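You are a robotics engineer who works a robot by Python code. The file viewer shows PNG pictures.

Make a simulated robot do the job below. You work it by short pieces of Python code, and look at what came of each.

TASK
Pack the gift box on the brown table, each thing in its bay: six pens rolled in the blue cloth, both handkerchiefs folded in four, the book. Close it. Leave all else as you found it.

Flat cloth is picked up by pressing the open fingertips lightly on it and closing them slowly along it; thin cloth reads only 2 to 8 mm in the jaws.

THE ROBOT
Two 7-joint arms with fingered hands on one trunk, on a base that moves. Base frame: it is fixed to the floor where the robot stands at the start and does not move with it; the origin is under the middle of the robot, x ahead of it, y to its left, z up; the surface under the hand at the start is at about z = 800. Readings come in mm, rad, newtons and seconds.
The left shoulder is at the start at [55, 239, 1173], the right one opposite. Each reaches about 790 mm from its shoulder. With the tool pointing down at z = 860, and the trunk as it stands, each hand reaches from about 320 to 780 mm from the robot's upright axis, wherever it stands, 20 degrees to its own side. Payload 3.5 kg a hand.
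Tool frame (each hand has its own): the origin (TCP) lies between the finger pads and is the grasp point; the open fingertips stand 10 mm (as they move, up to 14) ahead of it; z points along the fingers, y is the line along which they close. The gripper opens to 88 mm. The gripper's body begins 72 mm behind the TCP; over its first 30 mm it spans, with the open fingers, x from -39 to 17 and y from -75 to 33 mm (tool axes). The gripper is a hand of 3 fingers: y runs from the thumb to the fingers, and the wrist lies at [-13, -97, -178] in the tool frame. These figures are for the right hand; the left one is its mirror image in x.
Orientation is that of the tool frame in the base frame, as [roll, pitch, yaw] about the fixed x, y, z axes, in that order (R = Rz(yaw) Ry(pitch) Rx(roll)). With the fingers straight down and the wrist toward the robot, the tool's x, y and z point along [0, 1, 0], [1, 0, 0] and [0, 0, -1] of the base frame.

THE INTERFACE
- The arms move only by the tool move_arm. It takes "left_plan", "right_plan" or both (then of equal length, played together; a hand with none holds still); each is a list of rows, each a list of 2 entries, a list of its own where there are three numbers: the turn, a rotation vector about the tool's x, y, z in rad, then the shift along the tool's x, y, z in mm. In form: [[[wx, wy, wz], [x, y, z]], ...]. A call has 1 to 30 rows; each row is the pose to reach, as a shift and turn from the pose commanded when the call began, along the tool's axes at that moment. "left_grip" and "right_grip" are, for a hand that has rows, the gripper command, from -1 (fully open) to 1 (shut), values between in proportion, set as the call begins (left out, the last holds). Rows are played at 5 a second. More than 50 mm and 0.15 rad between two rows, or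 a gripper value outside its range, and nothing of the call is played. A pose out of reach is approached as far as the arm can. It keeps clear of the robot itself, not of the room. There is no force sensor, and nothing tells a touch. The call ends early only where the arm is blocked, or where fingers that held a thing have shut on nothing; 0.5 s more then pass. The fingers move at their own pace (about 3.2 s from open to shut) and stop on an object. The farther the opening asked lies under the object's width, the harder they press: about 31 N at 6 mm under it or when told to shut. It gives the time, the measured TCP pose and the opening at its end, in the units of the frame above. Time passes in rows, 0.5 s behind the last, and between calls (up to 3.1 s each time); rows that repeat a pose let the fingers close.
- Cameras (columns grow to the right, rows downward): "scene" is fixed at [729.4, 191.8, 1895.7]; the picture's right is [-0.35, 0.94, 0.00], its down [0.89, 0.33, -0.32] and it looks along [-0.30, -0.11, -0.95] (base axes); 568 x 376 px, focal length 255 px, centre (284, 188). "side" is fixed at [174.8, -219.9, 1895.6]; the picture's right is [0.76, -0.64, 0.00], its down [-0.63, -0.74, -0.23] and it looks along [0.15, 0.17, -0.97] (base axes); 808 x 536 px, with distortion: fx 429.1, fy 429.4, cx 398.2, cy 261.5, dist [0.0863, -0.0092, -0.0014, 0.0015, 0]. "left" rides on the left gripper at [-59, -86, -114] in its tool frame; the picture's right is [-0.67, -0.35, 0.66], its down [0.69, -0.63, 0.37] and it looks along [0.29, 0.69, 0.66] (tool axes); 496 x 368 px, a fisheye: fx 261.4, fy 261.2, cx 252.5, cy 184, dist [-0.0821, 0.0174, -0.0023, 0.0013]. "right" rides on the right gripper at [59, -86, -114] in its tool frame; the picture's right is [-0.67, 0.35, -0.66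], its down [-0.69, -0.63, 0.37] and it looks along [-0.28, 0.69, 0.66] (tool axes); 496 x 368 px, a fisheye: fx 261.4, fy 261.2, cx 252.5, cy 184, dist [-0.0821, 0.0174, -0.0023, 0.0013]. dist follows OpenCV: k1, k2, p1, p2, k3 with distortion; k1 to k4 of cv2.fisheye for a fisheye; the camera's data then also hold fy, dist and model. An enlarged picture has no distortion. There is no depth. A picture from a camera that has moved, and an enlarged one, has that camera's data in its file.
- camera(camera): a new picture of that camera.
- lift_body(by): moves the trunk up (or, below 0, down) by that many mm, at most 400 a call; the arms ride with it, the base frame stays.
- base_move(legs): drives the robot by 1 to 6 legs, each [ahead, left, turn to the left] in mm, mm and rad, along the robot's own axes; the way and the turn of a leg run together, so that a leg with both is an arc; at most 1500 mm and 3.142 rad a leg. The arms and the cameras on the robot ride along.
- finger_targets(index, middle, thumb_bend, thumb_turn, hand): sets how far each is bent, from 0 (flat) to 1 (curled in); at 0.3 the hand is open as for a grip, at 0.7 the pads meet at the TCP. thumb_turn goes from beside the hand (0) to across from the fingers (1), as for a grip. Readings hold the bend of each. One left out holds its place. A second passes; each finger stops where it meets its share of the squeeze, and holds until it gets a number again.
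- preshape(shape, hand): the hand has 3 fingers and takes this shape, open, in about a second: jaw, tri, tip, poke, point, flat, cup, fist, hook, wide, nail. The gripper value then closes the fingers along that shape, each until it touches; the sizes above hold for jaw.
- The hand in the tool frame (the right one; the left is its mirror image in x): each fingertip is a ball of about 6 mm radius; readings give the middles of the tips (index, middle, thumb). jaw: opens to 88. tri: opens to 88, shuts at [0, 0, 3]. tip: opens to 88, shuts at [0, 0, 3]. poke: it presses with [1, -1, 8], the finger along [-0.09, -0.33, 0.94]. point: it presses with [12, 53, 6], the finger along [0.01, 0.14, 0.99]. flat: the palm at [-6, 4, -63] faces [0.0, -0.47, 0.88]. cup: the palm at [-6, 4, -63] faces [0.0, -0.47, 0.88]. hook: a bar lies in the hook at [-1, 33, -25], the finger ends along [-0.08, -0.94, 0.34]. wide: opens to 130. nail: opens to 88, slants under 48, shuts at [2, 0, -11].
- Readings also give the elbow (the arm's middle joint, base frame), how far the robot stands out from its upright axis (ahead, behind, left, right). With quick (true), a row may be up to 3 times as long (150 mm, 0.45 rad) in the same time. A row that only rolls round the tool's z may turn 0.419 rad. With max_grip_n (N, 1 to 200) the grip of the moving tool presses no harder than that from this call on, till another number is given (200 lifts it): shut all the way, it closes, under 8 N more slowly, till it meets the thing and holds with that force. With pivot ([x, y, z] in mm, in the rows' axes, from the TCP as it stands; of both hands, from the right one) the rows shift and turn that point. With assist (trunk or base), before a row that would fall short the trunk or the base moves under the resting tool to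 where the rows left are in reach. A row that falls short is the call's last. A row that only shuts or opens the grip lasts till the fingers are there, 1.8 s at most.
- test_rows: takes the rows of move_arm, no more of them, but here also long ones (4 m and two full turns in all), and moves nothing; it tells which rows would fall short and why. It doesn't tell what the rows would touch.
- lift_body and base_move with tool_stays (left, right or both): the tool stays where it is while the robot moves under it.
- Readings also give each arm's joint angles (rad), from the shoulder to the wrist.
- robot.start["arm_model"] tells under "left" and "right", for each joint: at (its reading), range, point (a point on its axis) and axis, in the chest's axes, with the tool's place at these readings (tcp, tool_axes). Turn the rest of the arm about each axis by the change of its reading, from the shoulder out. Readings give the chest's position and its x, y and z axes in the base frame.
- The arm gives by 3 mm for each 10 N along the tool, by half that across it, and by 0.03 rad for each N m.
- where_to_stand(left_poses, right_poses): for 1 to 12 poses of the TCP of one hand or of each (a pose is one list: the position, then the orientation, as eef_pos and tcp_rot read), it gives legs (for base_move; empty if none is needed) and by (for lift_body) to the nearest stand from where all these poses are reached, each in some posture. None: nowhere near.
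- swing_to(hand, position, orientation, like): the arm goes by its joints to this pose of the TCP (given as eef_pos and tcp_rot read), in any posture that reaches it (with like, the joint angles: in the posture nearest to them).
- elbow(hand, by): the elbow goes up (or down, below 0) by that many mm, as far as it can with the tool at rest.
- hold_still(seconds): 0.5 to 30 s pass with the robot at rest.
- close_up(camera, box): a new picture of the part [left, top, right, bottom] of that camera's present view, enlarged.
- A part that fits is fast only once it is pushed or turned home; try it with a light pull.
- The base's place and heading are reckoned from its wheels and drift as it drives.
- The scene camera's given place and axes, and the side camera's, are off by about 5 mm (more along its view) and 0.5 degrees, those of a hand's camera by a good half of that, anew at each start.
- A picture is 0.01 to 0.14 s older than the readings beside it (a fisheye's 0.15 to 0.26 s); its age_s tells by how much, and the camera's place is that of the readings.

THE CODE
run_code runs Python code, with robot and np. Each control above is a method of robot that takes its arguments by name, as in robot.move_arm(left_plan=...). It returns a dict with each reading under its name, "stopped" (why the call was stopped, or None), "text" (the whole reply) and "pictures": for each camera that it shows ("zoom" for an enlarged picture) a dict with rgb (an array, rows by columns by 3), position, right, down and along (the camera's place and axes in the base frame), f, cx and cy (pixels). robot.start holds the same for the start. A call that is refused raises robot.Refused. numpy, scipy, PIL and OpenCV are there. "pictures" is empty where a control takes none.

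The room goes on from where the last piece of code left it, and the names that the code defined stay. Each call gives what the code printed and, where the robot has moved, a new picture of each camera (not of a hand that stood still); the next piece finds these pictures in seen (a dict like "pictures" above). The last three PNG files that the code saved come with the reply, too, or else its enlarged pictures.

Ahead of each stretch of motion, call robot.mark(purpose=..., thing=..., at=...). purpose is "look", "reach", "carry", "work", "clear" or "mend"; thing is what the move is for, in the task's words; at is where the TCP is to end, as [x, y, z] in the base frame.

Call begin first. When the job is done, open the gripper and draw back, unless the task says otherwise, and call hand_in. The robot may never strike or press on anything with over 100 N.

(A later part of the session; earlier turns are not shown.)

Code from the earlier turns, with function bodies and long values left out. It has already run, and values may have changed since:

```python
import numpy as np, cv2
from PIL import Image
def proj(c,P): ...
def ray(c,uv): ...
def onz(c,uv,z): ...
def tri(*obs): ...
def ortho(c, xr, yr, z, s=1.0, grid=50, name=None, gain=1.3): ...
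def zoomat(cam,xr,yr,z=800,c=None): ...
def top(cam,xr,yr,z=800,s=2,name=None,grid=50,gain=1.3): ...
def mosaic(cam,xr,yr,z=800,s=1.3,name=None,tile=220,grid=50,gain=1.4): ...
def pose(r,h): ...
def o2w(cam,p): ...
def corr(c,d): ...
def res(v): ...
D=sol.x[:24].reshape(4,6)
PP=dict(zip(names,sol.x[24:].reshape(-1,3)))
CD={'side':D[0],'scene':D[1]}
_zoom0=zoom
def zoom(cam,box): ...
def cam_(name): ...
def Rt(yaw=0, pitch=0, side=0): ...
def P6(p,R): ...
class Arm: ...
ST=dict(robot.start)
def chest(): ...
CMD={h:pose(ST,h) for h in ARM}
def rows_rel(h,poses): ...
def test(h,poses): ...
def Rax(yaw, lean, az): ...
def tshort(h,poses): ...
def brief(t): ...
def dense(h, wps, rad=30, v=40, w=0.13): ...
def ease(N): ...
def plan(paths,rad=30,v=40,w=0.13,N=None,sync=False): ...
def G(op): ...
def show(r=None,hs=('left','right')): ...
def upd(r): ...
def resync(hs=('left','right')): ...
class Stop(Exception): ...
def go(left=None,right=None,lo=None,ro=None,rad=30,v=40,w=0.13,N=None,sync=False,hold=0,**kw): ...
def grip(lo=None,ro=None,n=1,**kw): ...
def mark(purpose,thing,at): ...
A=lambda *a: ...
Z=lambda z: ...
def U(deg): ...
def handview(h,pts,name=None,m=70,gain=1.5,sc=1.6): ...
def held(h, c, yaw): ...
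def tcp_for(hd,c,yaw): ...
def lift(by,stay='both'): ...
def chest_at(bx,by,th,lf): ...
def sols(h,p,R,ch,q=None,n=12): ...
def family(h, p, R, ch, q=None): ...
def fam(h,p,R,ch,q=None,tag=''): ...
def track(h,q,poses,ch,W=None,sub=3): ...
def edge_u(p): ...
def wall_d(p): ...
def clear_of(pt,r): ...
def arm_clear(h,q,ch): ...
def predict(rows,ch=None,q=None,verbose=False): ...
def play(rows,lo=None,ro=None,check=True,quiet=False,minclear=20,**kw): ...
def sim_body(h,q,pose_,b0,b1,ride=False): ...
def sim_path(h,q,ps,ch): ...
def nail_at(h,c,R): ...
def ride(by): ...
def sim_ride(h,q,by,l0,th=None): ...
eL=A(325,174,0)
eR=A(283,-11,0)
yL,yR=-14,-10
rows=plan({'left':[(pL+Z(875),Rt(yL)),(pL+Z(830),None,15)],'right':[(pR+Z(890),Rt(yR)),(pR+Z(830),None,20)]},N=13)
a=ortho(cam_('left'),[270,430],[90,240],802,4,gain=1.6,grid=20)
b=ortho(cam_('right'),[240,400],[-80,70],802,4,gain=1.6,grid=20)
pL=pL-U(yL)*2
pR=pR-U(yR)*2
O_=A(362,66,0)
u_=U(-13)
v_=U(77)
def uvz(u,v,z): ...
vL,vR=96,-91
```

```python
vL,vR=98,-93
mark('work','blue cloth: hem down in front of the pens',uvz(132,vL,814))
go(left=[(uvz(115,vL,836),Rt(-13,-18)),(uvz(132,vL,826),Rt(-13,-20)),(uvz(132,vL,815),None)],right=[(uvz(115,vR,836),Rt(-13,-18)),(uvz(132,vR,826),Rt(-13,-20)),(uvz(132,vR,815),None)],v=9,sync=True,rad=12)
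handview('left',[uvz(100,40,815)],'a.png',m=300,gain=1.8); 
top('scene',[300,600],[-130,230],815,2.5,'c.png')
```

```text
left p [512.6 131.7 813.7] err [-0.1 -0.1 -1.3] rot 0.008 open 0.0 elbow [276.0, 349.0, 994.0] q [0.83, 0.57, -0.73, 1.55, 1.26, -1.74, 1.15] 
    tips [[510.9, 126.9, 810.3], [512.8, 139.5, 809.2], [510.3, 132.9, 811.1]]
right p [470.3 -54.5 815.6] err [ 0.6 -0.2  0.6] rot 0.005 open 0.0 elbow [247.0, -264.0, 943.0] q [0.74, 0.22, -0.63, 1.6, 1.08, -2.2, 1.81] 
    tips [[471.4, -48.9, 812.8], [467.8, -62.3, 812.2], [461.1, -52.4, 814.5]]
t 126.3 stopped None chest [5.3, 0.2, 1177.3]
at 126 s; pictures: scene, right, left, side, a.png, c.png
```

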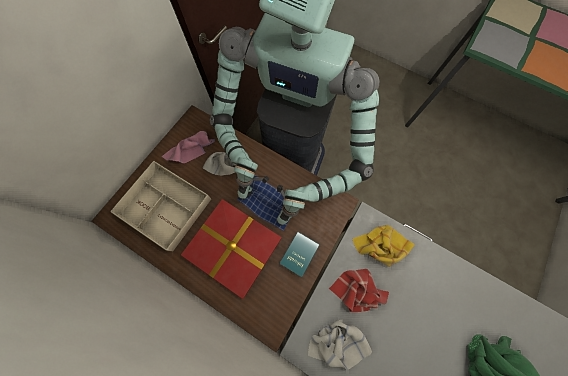

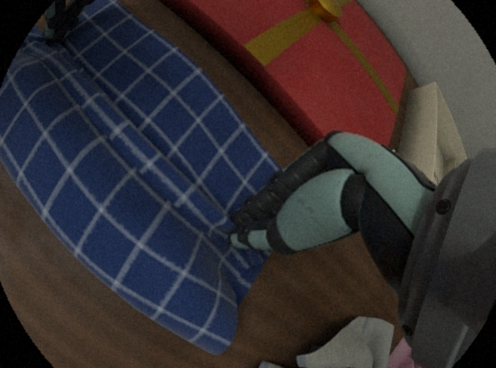

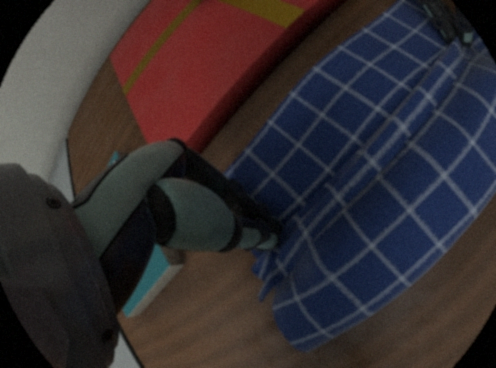

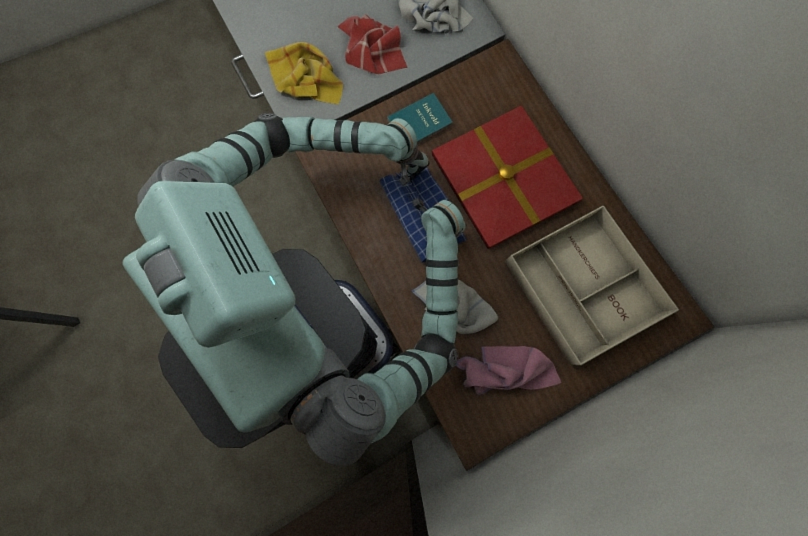

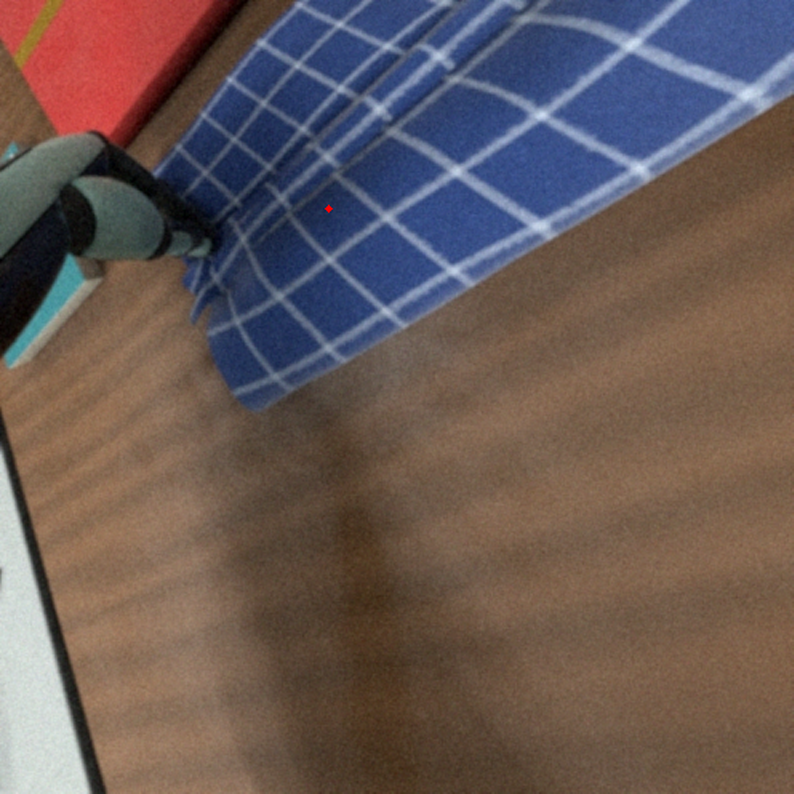

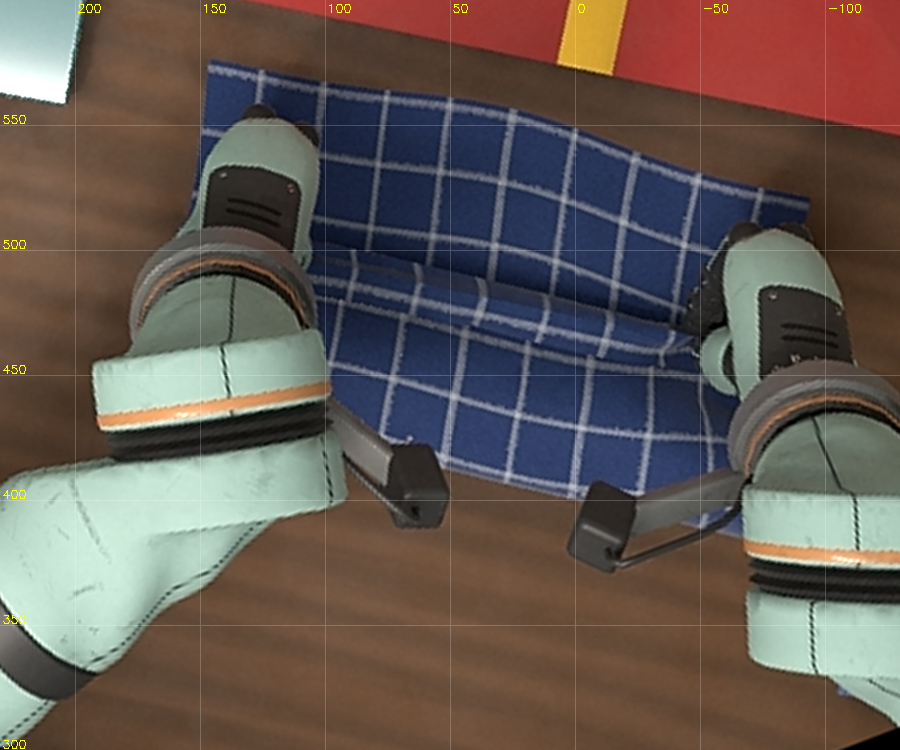

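```python
def sharp(h,pts,m=20):
    c=cam_(h); uv=proj(c,np.array(pts)); H,W=c['rgb'].shape[:2]
    return zoom(h,[max(0,uv[:,0].min()-m),max(0,uv[:,1].min()-m),min(W,uv[:,0].max()+m),min(H,uv[:,1].max()+m)])
def sweep(cs,X,Y,zs,win=9):
    # plane sweep stereo: best height per ortho pixel
    best=np.full(X.shape,-9.); zb=np.zeros(X.shape)
    gs=[cv2.cvtColor(c['rgb'],cv2.COLOR_RGB2GRAY).astype(np.float32) for c in cs]
    bl=lambda a:cv2.GaussianBlur(a,(0,0),win/2)
    for z in zs:
        I=[]
        for c,g in zip(cs,gs):
            uv=proj(c,np.stack([X,Y,np.full_like(X,z)],-1)).astype(np.float32)
            a=cv2.GaussianBlur(cv2.remap(g,uv[...,0],uv[...,1],cv2.INTER_LINEAR),(0,0),1.0); a=a-bl(a); I.append(a/np.sqrt(bl(a*a)+2))
        s=np.mean([bl(I[i]*I[j]) for i in range(len(I)) for j in range(i)],0)
        m=s>best; best[m]=s[m]; zb[m]=z
    return zb,best
pts=[uvz(u,v,815) for u in(40,205) for v in(-45,45)]
cs=[sharp('left',pts),sharp('right',pts),zoomat('scene',[390,580],[-30,110],815)]
us=np.arange(205,35,-.5); vs=np.arange(45,-45,-.5); UU,VV=np.meshgrid(us,vs,indexing='ij')
X=O_[0]+UU*u_[0]+VV*v_[0]; Y=O_[1]+UU*u_[1]+VV*v_[1]
zb,bs=sweep(cs[:2],X,Y,np.arange(795,845,1.),win=10)
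for i in range(0,len(us),8):
    m=bs[i]>0.6
    print(us[i],np.median(zb[i][m]) if m.any() else None,m.sum(),end=' | ')
ims=[]
for c in cs:
    uv=proj(c,np.stack([X,Y,np.full_like(X,815)],-1)).astype(np.float32); ims.append(np.clip(cv2.remap(c['rgb'],uv[...,0],uv[...,1],cv2.INTER_LINEAR)*1.8,0,255).astype(np.uint8))
ims.append(cv2.applyColorMap(((zb-795)*5).astype(np.uint8),cv2.COLORMAP_JET)[...,::-1]*(bs>0.5)[...,None])
Image.fromarray(cv2.resize(np.hstack(ims).astype(np.uint8),None,fx=2,fy=2)).save('a.png')
```

```text
205.0 837.0 177 | 201.0 None 0 | 197.0 None 0 | 193.0 None 0 | 189.0 797.0 30 | 185.0 797.0 52 | 181.0 797.0 48 | 177.0 797.0 45 | 173.0 798.0 11 | 169.0 None 0 | 165.0 796.0 15 | 161.0 797.0 77 | 157.0 797.0 84 | 153.0 797.0 77 | 149.0 797.0 39 | 145.0 836.0 15 | 141.0 837.0 48 | 137.0 837.0 58 | 133.0 837.0 39 | 129.0 838.0 2 | 125.0 None 0 | 121.0 None 0 | 117.0 None 0 | 113.0 None 0 | 109.0 None 0 | 105.0 821.0 21 | 101.0 822.0 43 | 97.0 823.0 45 | 93.0 823.0 38 | 89.0 823.0 11 | 85.0 822.0 2 | 81.0 821.0 18 | 77.0 821.0 44 | 73.0 820.0 46 | 69.0 819.0 41 | 65.0 818.0 22 | 61.0 None 0 | 57.0 None 0 | 53.0 None 0 | 49.0 None 0 | 45.0 None 0 | 41.0 None 0 | 37.0 None 0 |
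at 126 s; pictures: a.png
```

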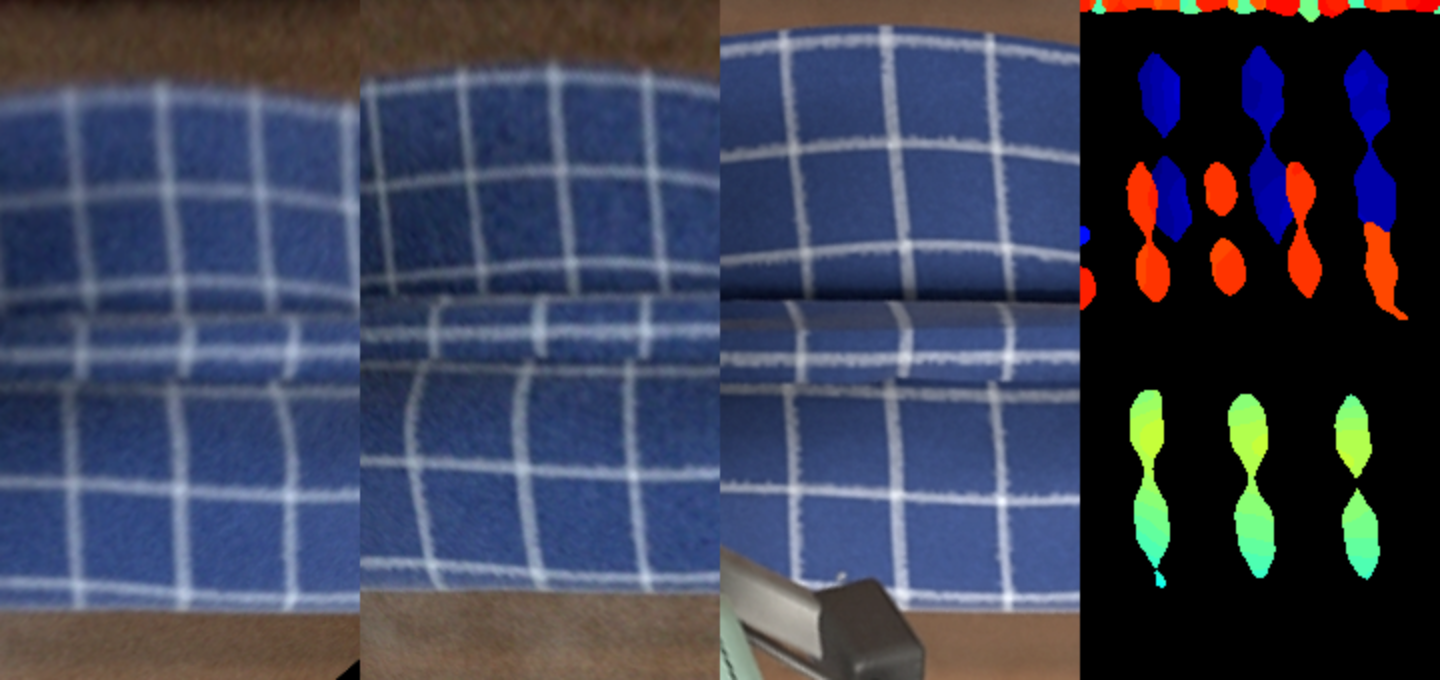

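```python
vL,vR=99,-94
mark('work','blue cloth: tuck the pens into a bundle',uvz(108,vL,813))
go(left=[(uvz(143,vL,815),Rt(-13,-12)),(uvz(141,vL,813.5),Rt(-13,-5)),(uvz(108,vL,813.5),Rt(-13,-5))],right=[(uvz(145,vR,813.5),Rt(-13,-12)),(uvz(143,vR,812),Rt(-13,-5)),(uvz(110,vR,812),Rt(-13,-5))],v=6,sync=True,rad=4)
handview('left',[uvz(90,40,815)],'a.png',m=300,gain=1.8); 
top('scene',[300,600],[-130,230],815,2.5,'c.png')
```

```text
left p [489.1 138.7 813.2] err [-0.4  0.5 -0.3] rot 0.004 open 0.0 elbow [227.0, 387.0, 971.0] q [0.63, 0.66, -0.72, 1.84, 0.94, -1.56, 1.19] 
    tips [[488.2, 133.7, 809.8], [490.4, 146.2, 808.4], [487.4, 139.7, 810.8]]
right p [448.  -49.9 812. ] err [-0.   0.4  0. ] rot 0.004 open 0.0 elbow [215.0, -278.0, 922.0] q [0.62, 0.25, -0.78, 1.8, 0.76, -2.13, 1.88] 
    tips [[449.8, -44.5, 809.3], [446.3, -57.9, 808.5], [439.4, -47.9, 808.6]]
t 128.8 stopped None chest [4.9, 0.3, 1177.3]
at 129 s; pictures: scene, right, left, side, a.png, c.png
```

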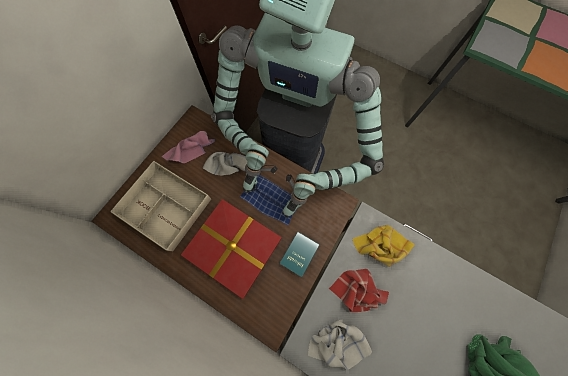

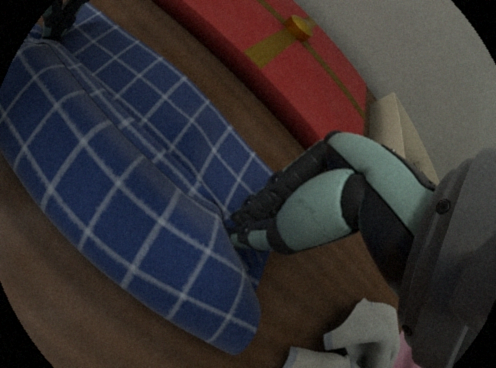

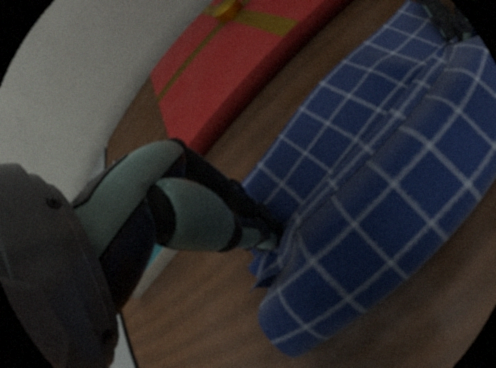

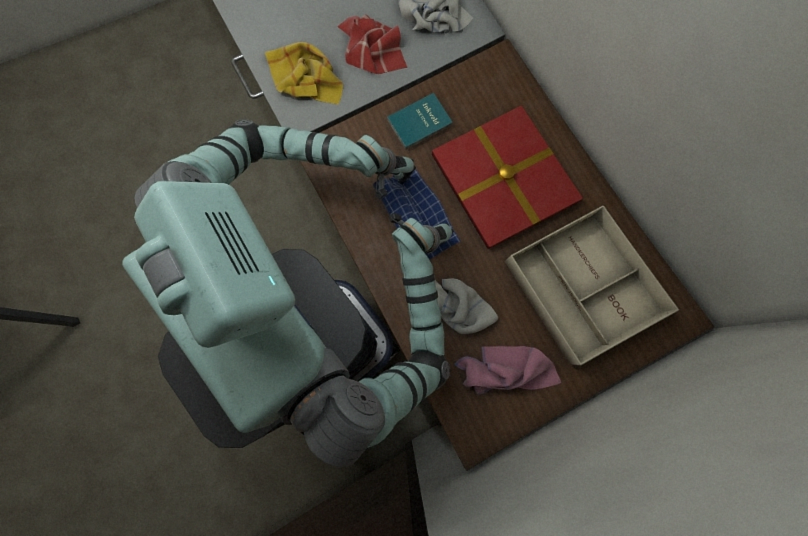

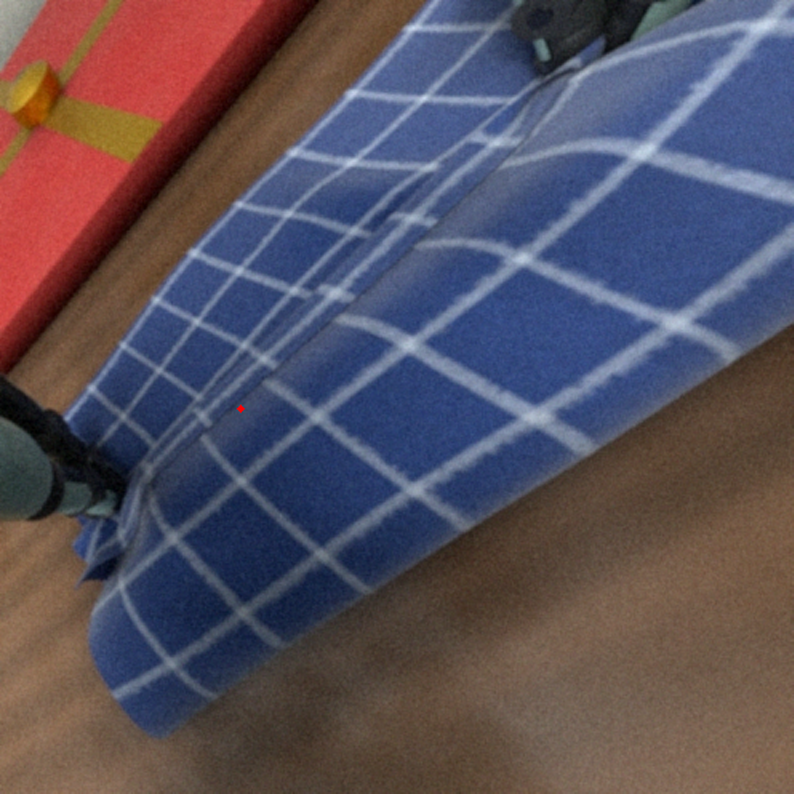

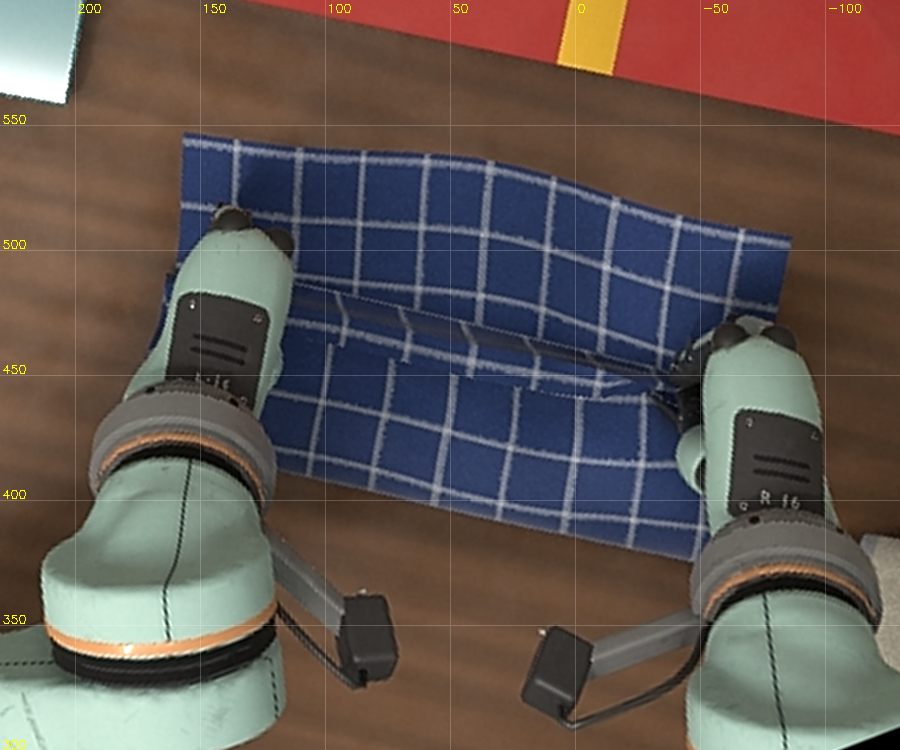

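```python
RL=Rax(-13,16,-103); RR_=Rax(-13,16,77)
mark('work','blue cloth: tighten the roll',uvz(110,vL,815))
go(left=[(uvz(110,vL,816),RL)],right=[(uvz(112,vR,816),RR_)],w=0.1)
try:
    r=upd(robot.finger_targets(middle=0.61,hand='both')); BOTH=True
except robot.Refused as e:
    print(e); BOTH=False
    upd(robot.finger_targets(middle=0.61,hand='left')); r=upd(robot.finger_targets(middle=0.61,hand='right'))
show(r); print(r['left_bend'],r['right_bend'])
handview('left',[CMD['left'][0]],'a.png',m=200,gain=1.8); handview('right',[CMD['right'][0]],'b.png',m=200,gain=1.8)
top('scene',[300,600],[-130,230],815,2.5,'c.png')
```

```text
left p [491.9 139.  815.9] err [ 0.4  1.3 -0.1] rot 0.008 open 0.0 elbow [195.0, 411.0, 965.0] q [0.51, 0.73, -0.61, 1.84, 0.98, -1.2, 1.03] 
    tips [[491.2, 133.2, 814.0], [493.3, 144.9, 809.2], [490.2, 139.3, 813.2]]
right p [449.9 -50.3 816.3] err [-0.1  0.5  0.3] rot 0.004 open 0.0 elbow [194.0, -328.0, 921.0] q [0.54, 0.41, -0.81, 1.95, 0.59, -1.73, 1.88] 
    tips [[452.1, -44.4, 815.3], [448.9, -57.2, 810.7], [441.9, -47.3, 812.2]]
t 129.8 stopped None chest [5.0, 0.3, 1176.8]
name a hand and at least one of index, middle, thumb_bend, thumb_turn, and nothing else
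left p [491.6 138.7 815.3] err [ 0.1  1.  -0.7] rot 0.008 open 0.0 elbow [195.0, 410.0, 965.0] q [0.51, 0.73, -0.61, 1.84, 0.98, -1.2, 1.03] 
    tips [[487.3, 133.7, 814.7], [508.4, 142.0, 809.6], [499.2, 141.3, 814.1]]
right p [449.6 -50.5 816.1] err [-0.4  0.3  0.1] rot 0.003 open 2.0 elbow [194.0, -328.0, 921.0] q [0.54, 0.41, -0.81, 1.95, 0.59, -1.74, 1.88] 
    tips [[443.2, -45.0, 817.1], [464.7, -61.3, 809.6], [456.2, -56.3, 816.7]]
t 132.3 stopped None chest [5.1, 0.3, 1176.8]
[0.72, 0.6, 0.7, 1.0] [0.74, 0.59, 0.71, 1.0]
at 132 s; pictures: scene, right, left, side, a.png, b.png, c.png
```

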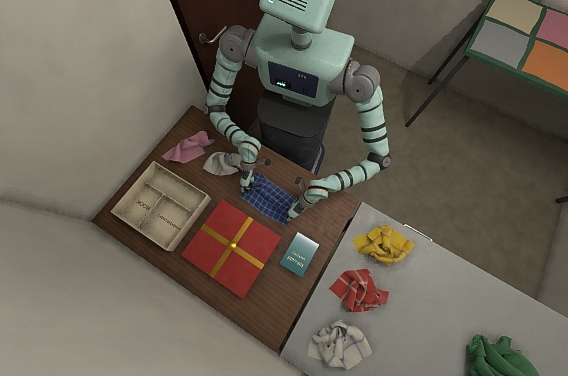

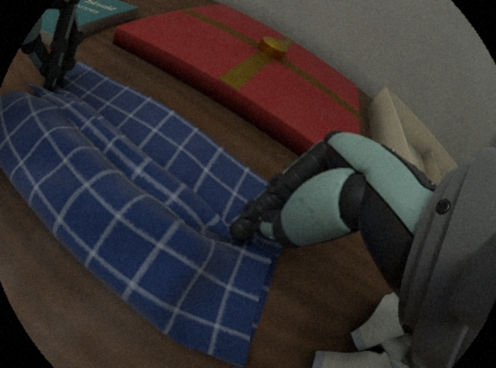

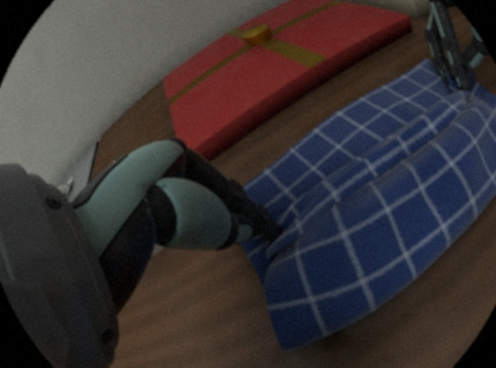

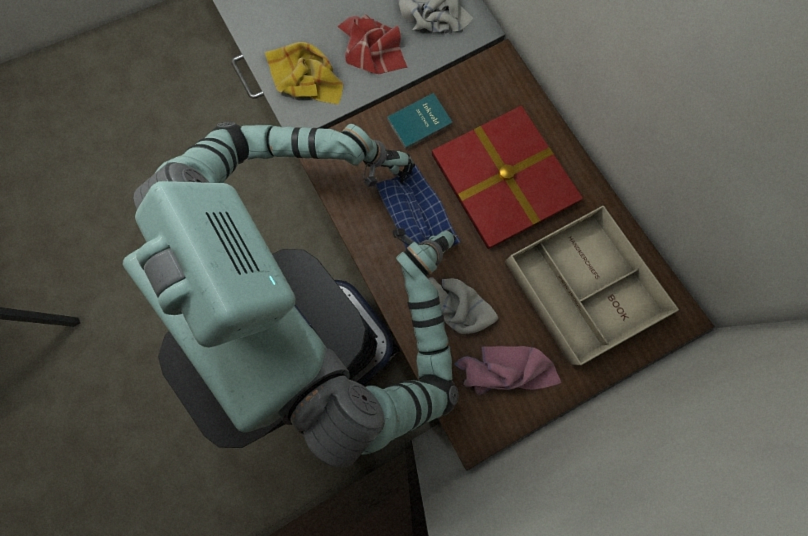

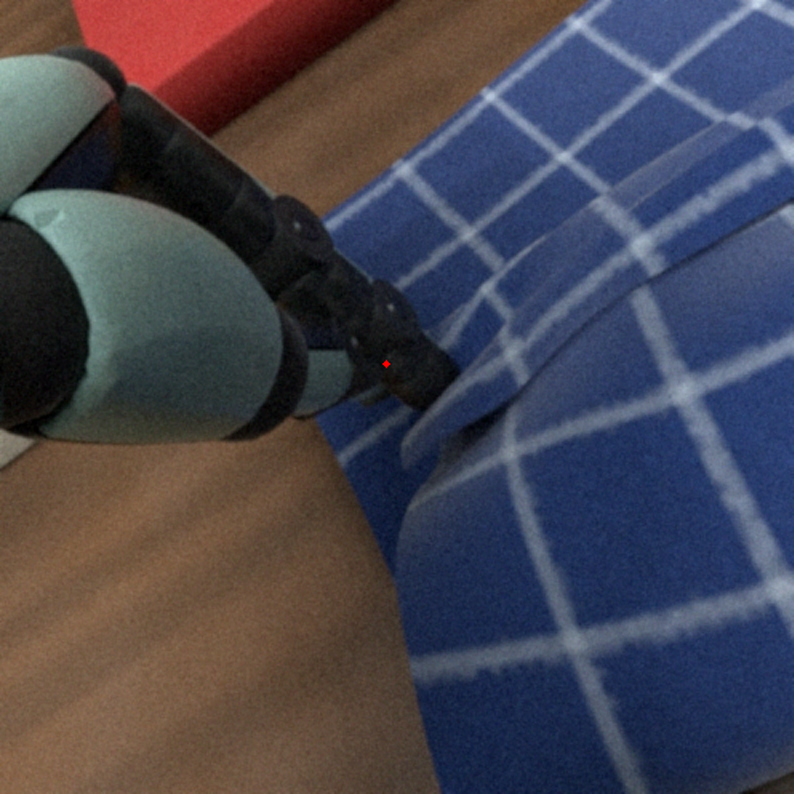

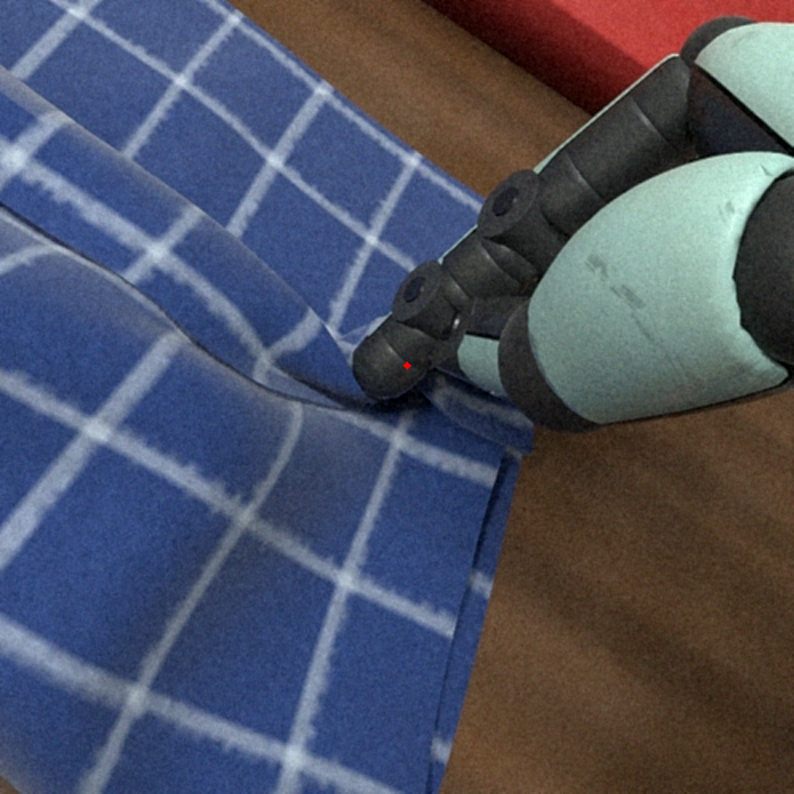

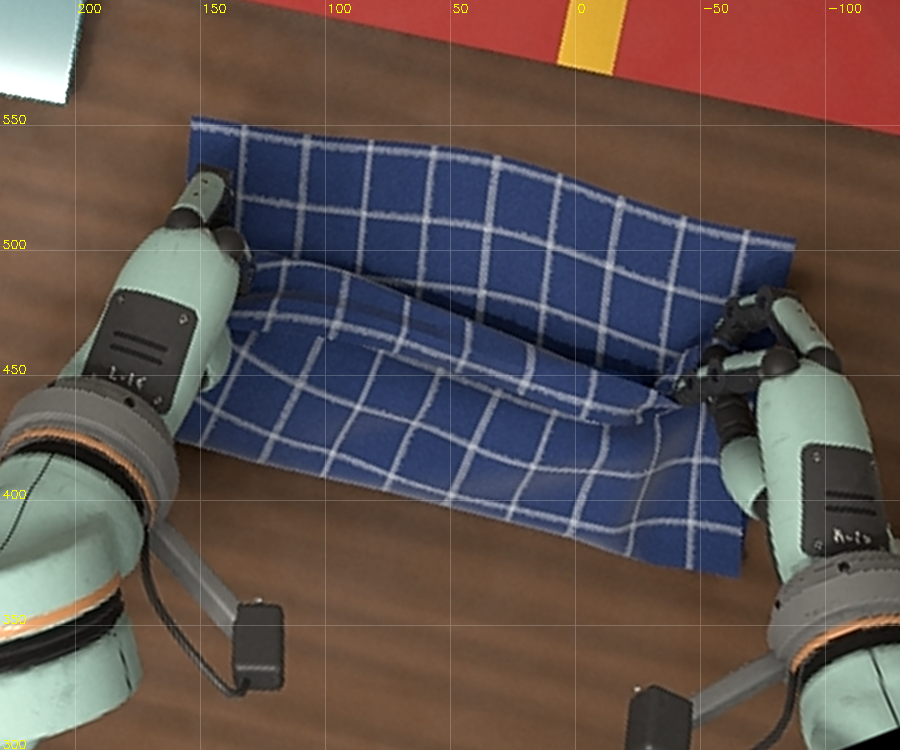

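```python
mark('clear','blue cloth',uvz(110,150,880))
go(left=[(uvz(110,vL,820),None)],right=[(uvz(112,vR,820),None)],lo=28,ro=28,N=5,quiet=True)
go(left=[(uvz(110,vL+5,850),None,15),(uvz(110,135,885),Rax(-13,10,-103))],right=[(uvz(112,vR-5,850),None,15),(uvz(112,-130,885),Rax(-13,10,77))])
top('scene',[330,600],[-130,230],815,3,'c.png'); top('side',[330,600],[-130,230],815,3,'b.png')
a=handview('left',[uvz(80,100,815)],None,m=200,gain=1.8); b=handview('right',[uvz(80,-100,815)],None,m=200,gain=1.8)
Image.fromarray(np.clip(cv2.resize(np.hstack([a['rgb'][:368],b['rgb'][:368]]),None,fx=1.5,fy=1.5)*1.8,0,255).astype(np.uint8)).save('a.png')
```

```text
left p [499.4 173.6 884.1] err [-0.1  0.8 -0.9] rot 0.004 open 27.3 elbow [213.0, 438.0, 1006.0] q [0.6, 0.86, -0.56, 1.96, 1.15, -1.4, 1.12] 
    tips [[517.8, 164.1, 881.7], [520.5, 176.7, 878.8], [479.9, 178.3, 882.1]]
right p [442.1 -85.8 884.8] err [ 0.2  0.1 -0.2] rot 0.005 open 30.0 elbow [205.0, -328.0, 928.0] q [0.57, 0.41, -0.66, 2.13, 0.87, -2.15, 1.92] 
    tips [[463.3, -84.6, 883.0], [460.3, -98.4, 879.4], [422.9, -80.4, 882.9]]
t 135.8 stopped None chest [4.9, 0.3, 1177.4]
at 136 s; pictures: scene, right, left, side, c.png, b.png, a.png
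```

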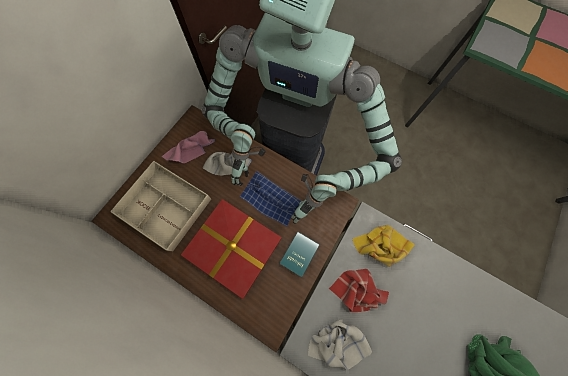

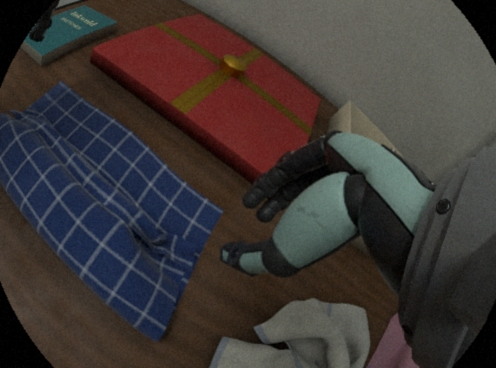

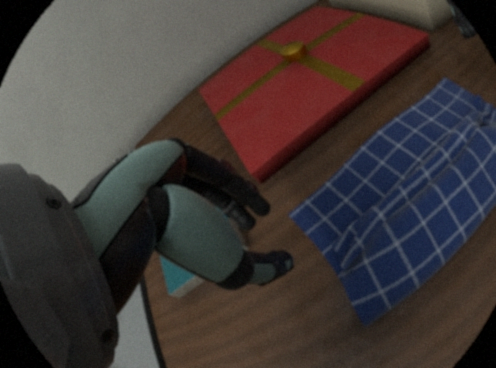

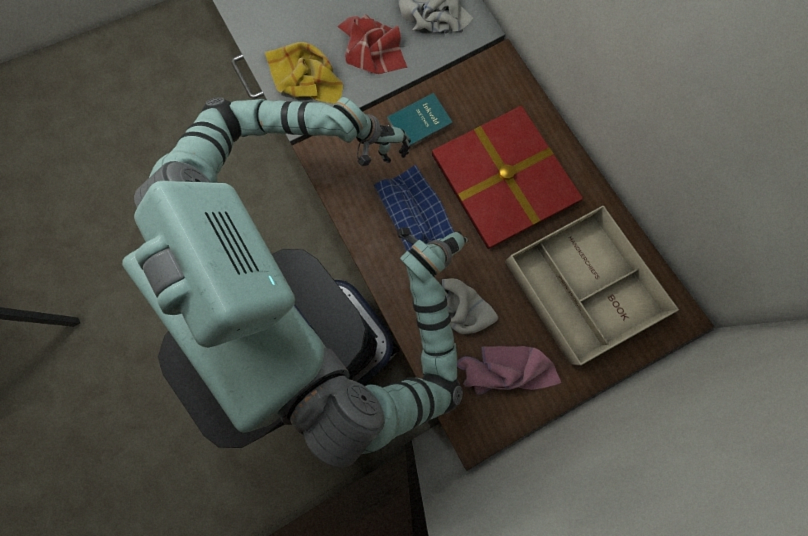

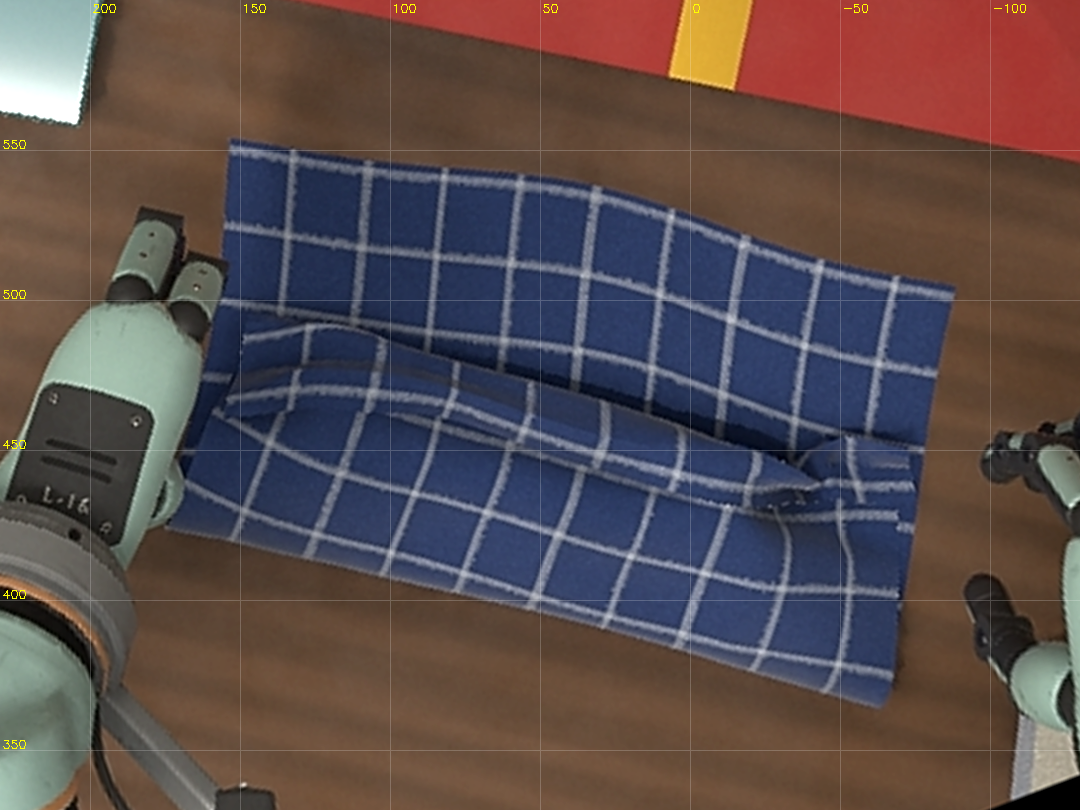

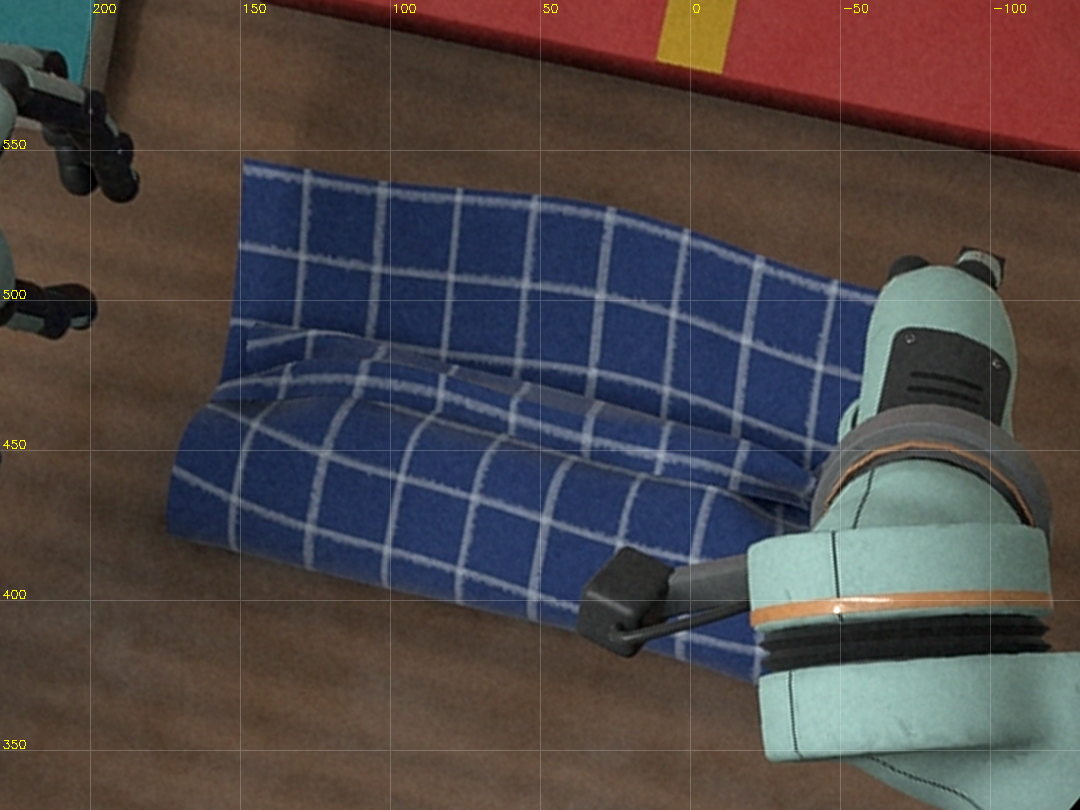

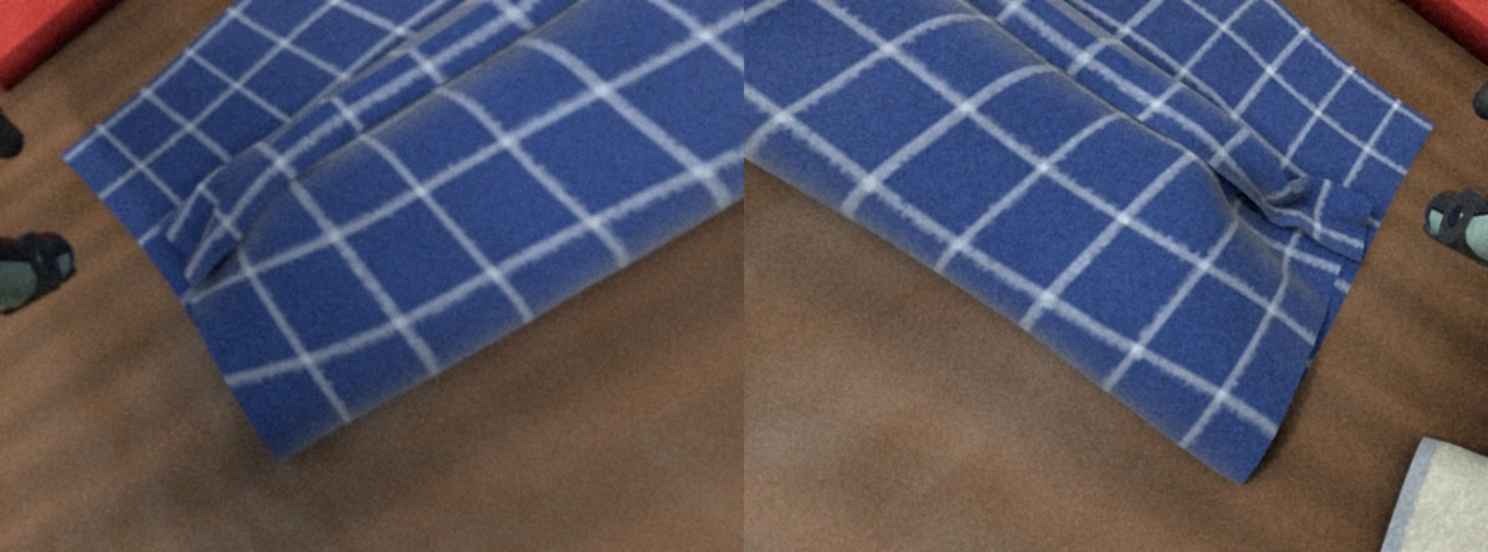

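```python
HD={}
for i,h in((2,'left'),(3,'right')):
    R=pose(robot.start,h)[1]; HD[h]=np.r_[R.T@D[i,:3],R.T@D[i,3:]]
def hcorr(c,h,d=None,R=None):
    d=HD[h] if d is None else d; R=pose(ST,h)[1] if R is None else R
    return corr(c,np.r_[R@d[:3],R@d[3:]])
def zoom(cam,box):
    c=_zoom0(cam,box); return corr(c,CD[cam]) if cam in CD else hcorr(c,cam)
def cam_(name):
    c=robot.camera(camera=name)['pictures'][name]; return corr(c,CD[name]) if name in CD else hcorr(c,name)
def gray(c): return cv2.cvtColor(c['rgb'],cv2.COLOR_RGB2GRAY).astype(np.float32)
def patch(c,g,P,n=14,s=0.5):
    a=np.arange(-n,n+s,s); X,Y=np.meshgrid(P[0]+a,P[1]+a,indexing='ij')
    uv=proj(c,np.stack([X,Y,np.full_like(X,P[2])],-1)).astype(np.float32)
    return cv2.remap(g,uv[...,0],uv[...,1],cv2.INTER_LINEAR)
def shift(c0,c1,P,n=9,m=8):
    t=cv2.GaussianBlur(patch(c0,gray(c0),P,n),(0,0),1.5); I=cv2.GaussianBlur(patch(c1,gray(c1),P,n+m),(0,0),1.5)
    r=cv2.matchTemplate(I,t,cv2.TM_CCOEFF_NORMED); i,j=np.unravel_index(r.argmax(),r.shape)
    return A(i*.5-m,j*.5-m,0),r.max()
ref=zoomat('scene',[380,620],[-170,220],802); ref2=zoomat('side',[380,620],[-170,220],802)
feats=[A(521,133,802),A(516,108,802),A(512,84,802),A(510,58,802),A(507,34,802),A(500,10,802),A(489,-15,802),A(480,-39,802),A(474,-63,802),A(552,153,802),A(502,-88,802)]+[PP[k] for k in('lidNL','lidNR','bookNR','lidFL','lidFR','boxNL')]
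CL=cam_('left'); CR=cam_('right')
for P in feats:
    print(P.round(0),[(s[:2].tolist(),round(float(q),2)) for s,q in(shift(ref,c,P) for c in(ref2,CL,CR))])
```

```text
[521. 133. 802.] [([-0.5, 0.0], 0.99), ([1.0, 2.5], 0.94), ([-1.5, -5.5], 0.89)]
[516. 108. 802.] [([-0.5, 0.0], 1.0), ([0.5, 2.5], 0.96), ([-1.0, -5.0], 0.96)]
[512.  84. 802.] [([-0.5, 0.0], 1.0), ([0.5, 2.5], 0.94), ([-1.0, -5.0], 0.96)]
[510.  58. 802.] [([-0.5, 0.0], 1.0), ([0.5, 2.5], 0.95), ([-1.0, -4.5], 0.98)]
[507.  34. 802.] [([-0.5, 0.0], 1.0), ([0.5, 2.5], 0.95), ([-0.5, -4.0], 0.98)]
[500.  10. 802.] [([0.0, 0.5], 0.99), ([1.0, 2.0], 0.92), ([0.5, -3.5], 0.96)]
[489. -15. 802.] [([-0.5, 0.0], 0.99), ([0.5, 2.5], 0.93), ([0.0, -4.0], 0.98)]
[480. -39. 802.] [([-0.5, 0.0], 1.0), ([0.0, 2.5], 0.91), ([0.0, -4.0], 0.98)]
[474. -63. 802.] [([1.5, 7.5], 0.6), ([0.0, 2.5], 0.87), ([0.0, -3.5], 0.98)]
[552. 153. 802.] [([0.0, 0.5], 0.97), ([1.5, 3.0], 0.82), ([-1.5, -5.0], 0.51)]
[502. -88. 802.] [([-3.5, -1.0], 0.45), ([0.5, 3.0], 0.51), ([1.0, -3.0], 0.85)]
[606. 148. 822.] [([2.0, 1.0], 0.79), ([4.5, 2.0], 0.7), ([1.0, -5.0], 0.74)]
[ 543. -154.  823.] [([1.5, 0.0], 0.72), ([1.5, -1.5], 0.68), ([2.0, 8.0], 0.53)]
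[559. 201. 817.] [([7.5, -3.5], 0.73), ([8.0, -4.0], 0.59), ([-8.0, -6.0], 0.7)]
[878.  92. 823.] [([-8.0, -8.0], 1.0), ([-8.0, -8.0], 1.0), ([-8.0, -8.0], 1.0)]
[ 816. -209.  823.] [([-8.0, -8.0], 1.0), ([-8.0, -8.0], 1.0), ([-8.0, -8.0], 1.0)]
[ 555. -205.  863.] [([-8.0, -7.5], 0.52), ([-8.0, -8.0], 0.0), ([8.0, 2.5], 0.3)]
at 136 s; pictures: 319_zoom.png, 320_zoom.png
```

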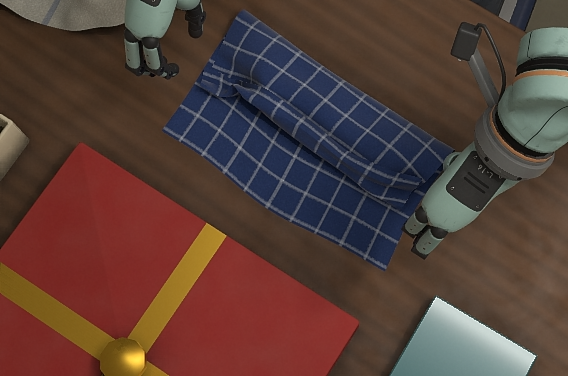

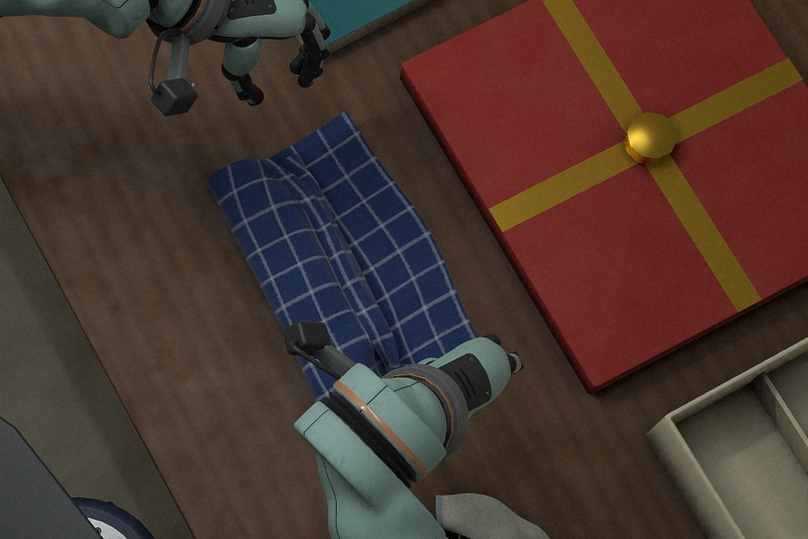

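```python
for h,sft in(('left',A(0.5,2.5,0)),('right',A(-0.3,-4,0))):
    HD[h][:3]-=pose(ST,h)[1].T@(sft*0.8)
def hmap(cs,X,Y,zs,win=10,thr=0.5):
    zb,bs=sweep(cs,X,Y,zs,win); col=cv2.applyColorMap(np.clip((zb-800)*255/(zs[-1]-800),0,255).astype(np.uint8),cv2.COLORMAP_JET)[...,::-1]*(bs>thr)[...,None]
    return zb,bs,col.astype(np.uint8)
us=np.arange(190,20,-.5); vs=np.arange(130,-130,-.5); UU,VV=np.meshgrid(us,vs,indexing='ij')
X=O_[0]+UU*u_[0]+VV*v_[0]; Y=O_[1]+UU*u_[1]+VV*v_[1]
c_sc=zoomat('scene',[350,560],[-100,190],815); c_sd=zoomat('side',[350,560],[-100,190],815)
zb,bs,col=hmap([c_sc,c_sd],X,Y,np.arange(798,840,.5),win=8)
for i in range(0,len(us),6):
    m=(bs[i]>0.6)&(np.abs(vs-20)<45)
    print(us[i],np.median(zb[i][m]) if m.any() else None,end=' | ')
uv=proj(c_sc,np.stack([X,Y,np.full_like(X,812)],-1)).astype(np.float32); im=np.clip(cv2.remap(c_sc['rgb'],uv[...,0],uv[...,1],cv2.INTER_LINEAR)*1.6,0,255).astype(np.uint8)
Image.fromarray(cv2.resize(np.vstack([im,col]),None,fx=1.6,fy=1.6)).save('a.png')
```

```text
190.0 None | 187.0 None | 184.0 None | 181.0 None | 178.0 801.5 | 175.0 801.5 | 172.0 801.5 | 169.0 801.5 | 166.0 801.5 | 163.0 801.5 | 160.0 801.5 | 157.0 801.5 | 154.0 801.5 | 151.0 801.5 | 148.0 801.0 | 145.0 801.0 | 142.0 801.0 | 139.0 801.5 | 136.0 801.5 | 133.0 801.5 | 130.0 801.5 | 127.0 801.5 | 124.0 801.0 | 121.0 801.0 | 118.0 801.0 | 115.0 824.0 | 112.0 813.5 | 109.0 814.5 | 106.0 None | 103.0 823.5 | 100.0 823.0 | 97.0 823.5 | 94.0 822.5 | 91.0 820.5 | 88.0 822.0 | 85.0 825.5 | 82.0 827.0 | 79.0 827.5 | 76.0 827.5 | 73.0 827.0 | 70.0 825.5 | 67.0 824.5 | 64.0 824.0 | 61.0 823.0 | 58.0 822.0 | 55.0 821.5 | 52.0 820.0 | 49.0 819.0 | 46.0 817.5 | 43.0 816.5 | 40.0 815.5 | 37.0 None | 34.0 807.0 | 31.0 None | 28.0 None | 25.0 None | 22.0 None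 |
at 136 s; pictures: a.png
```

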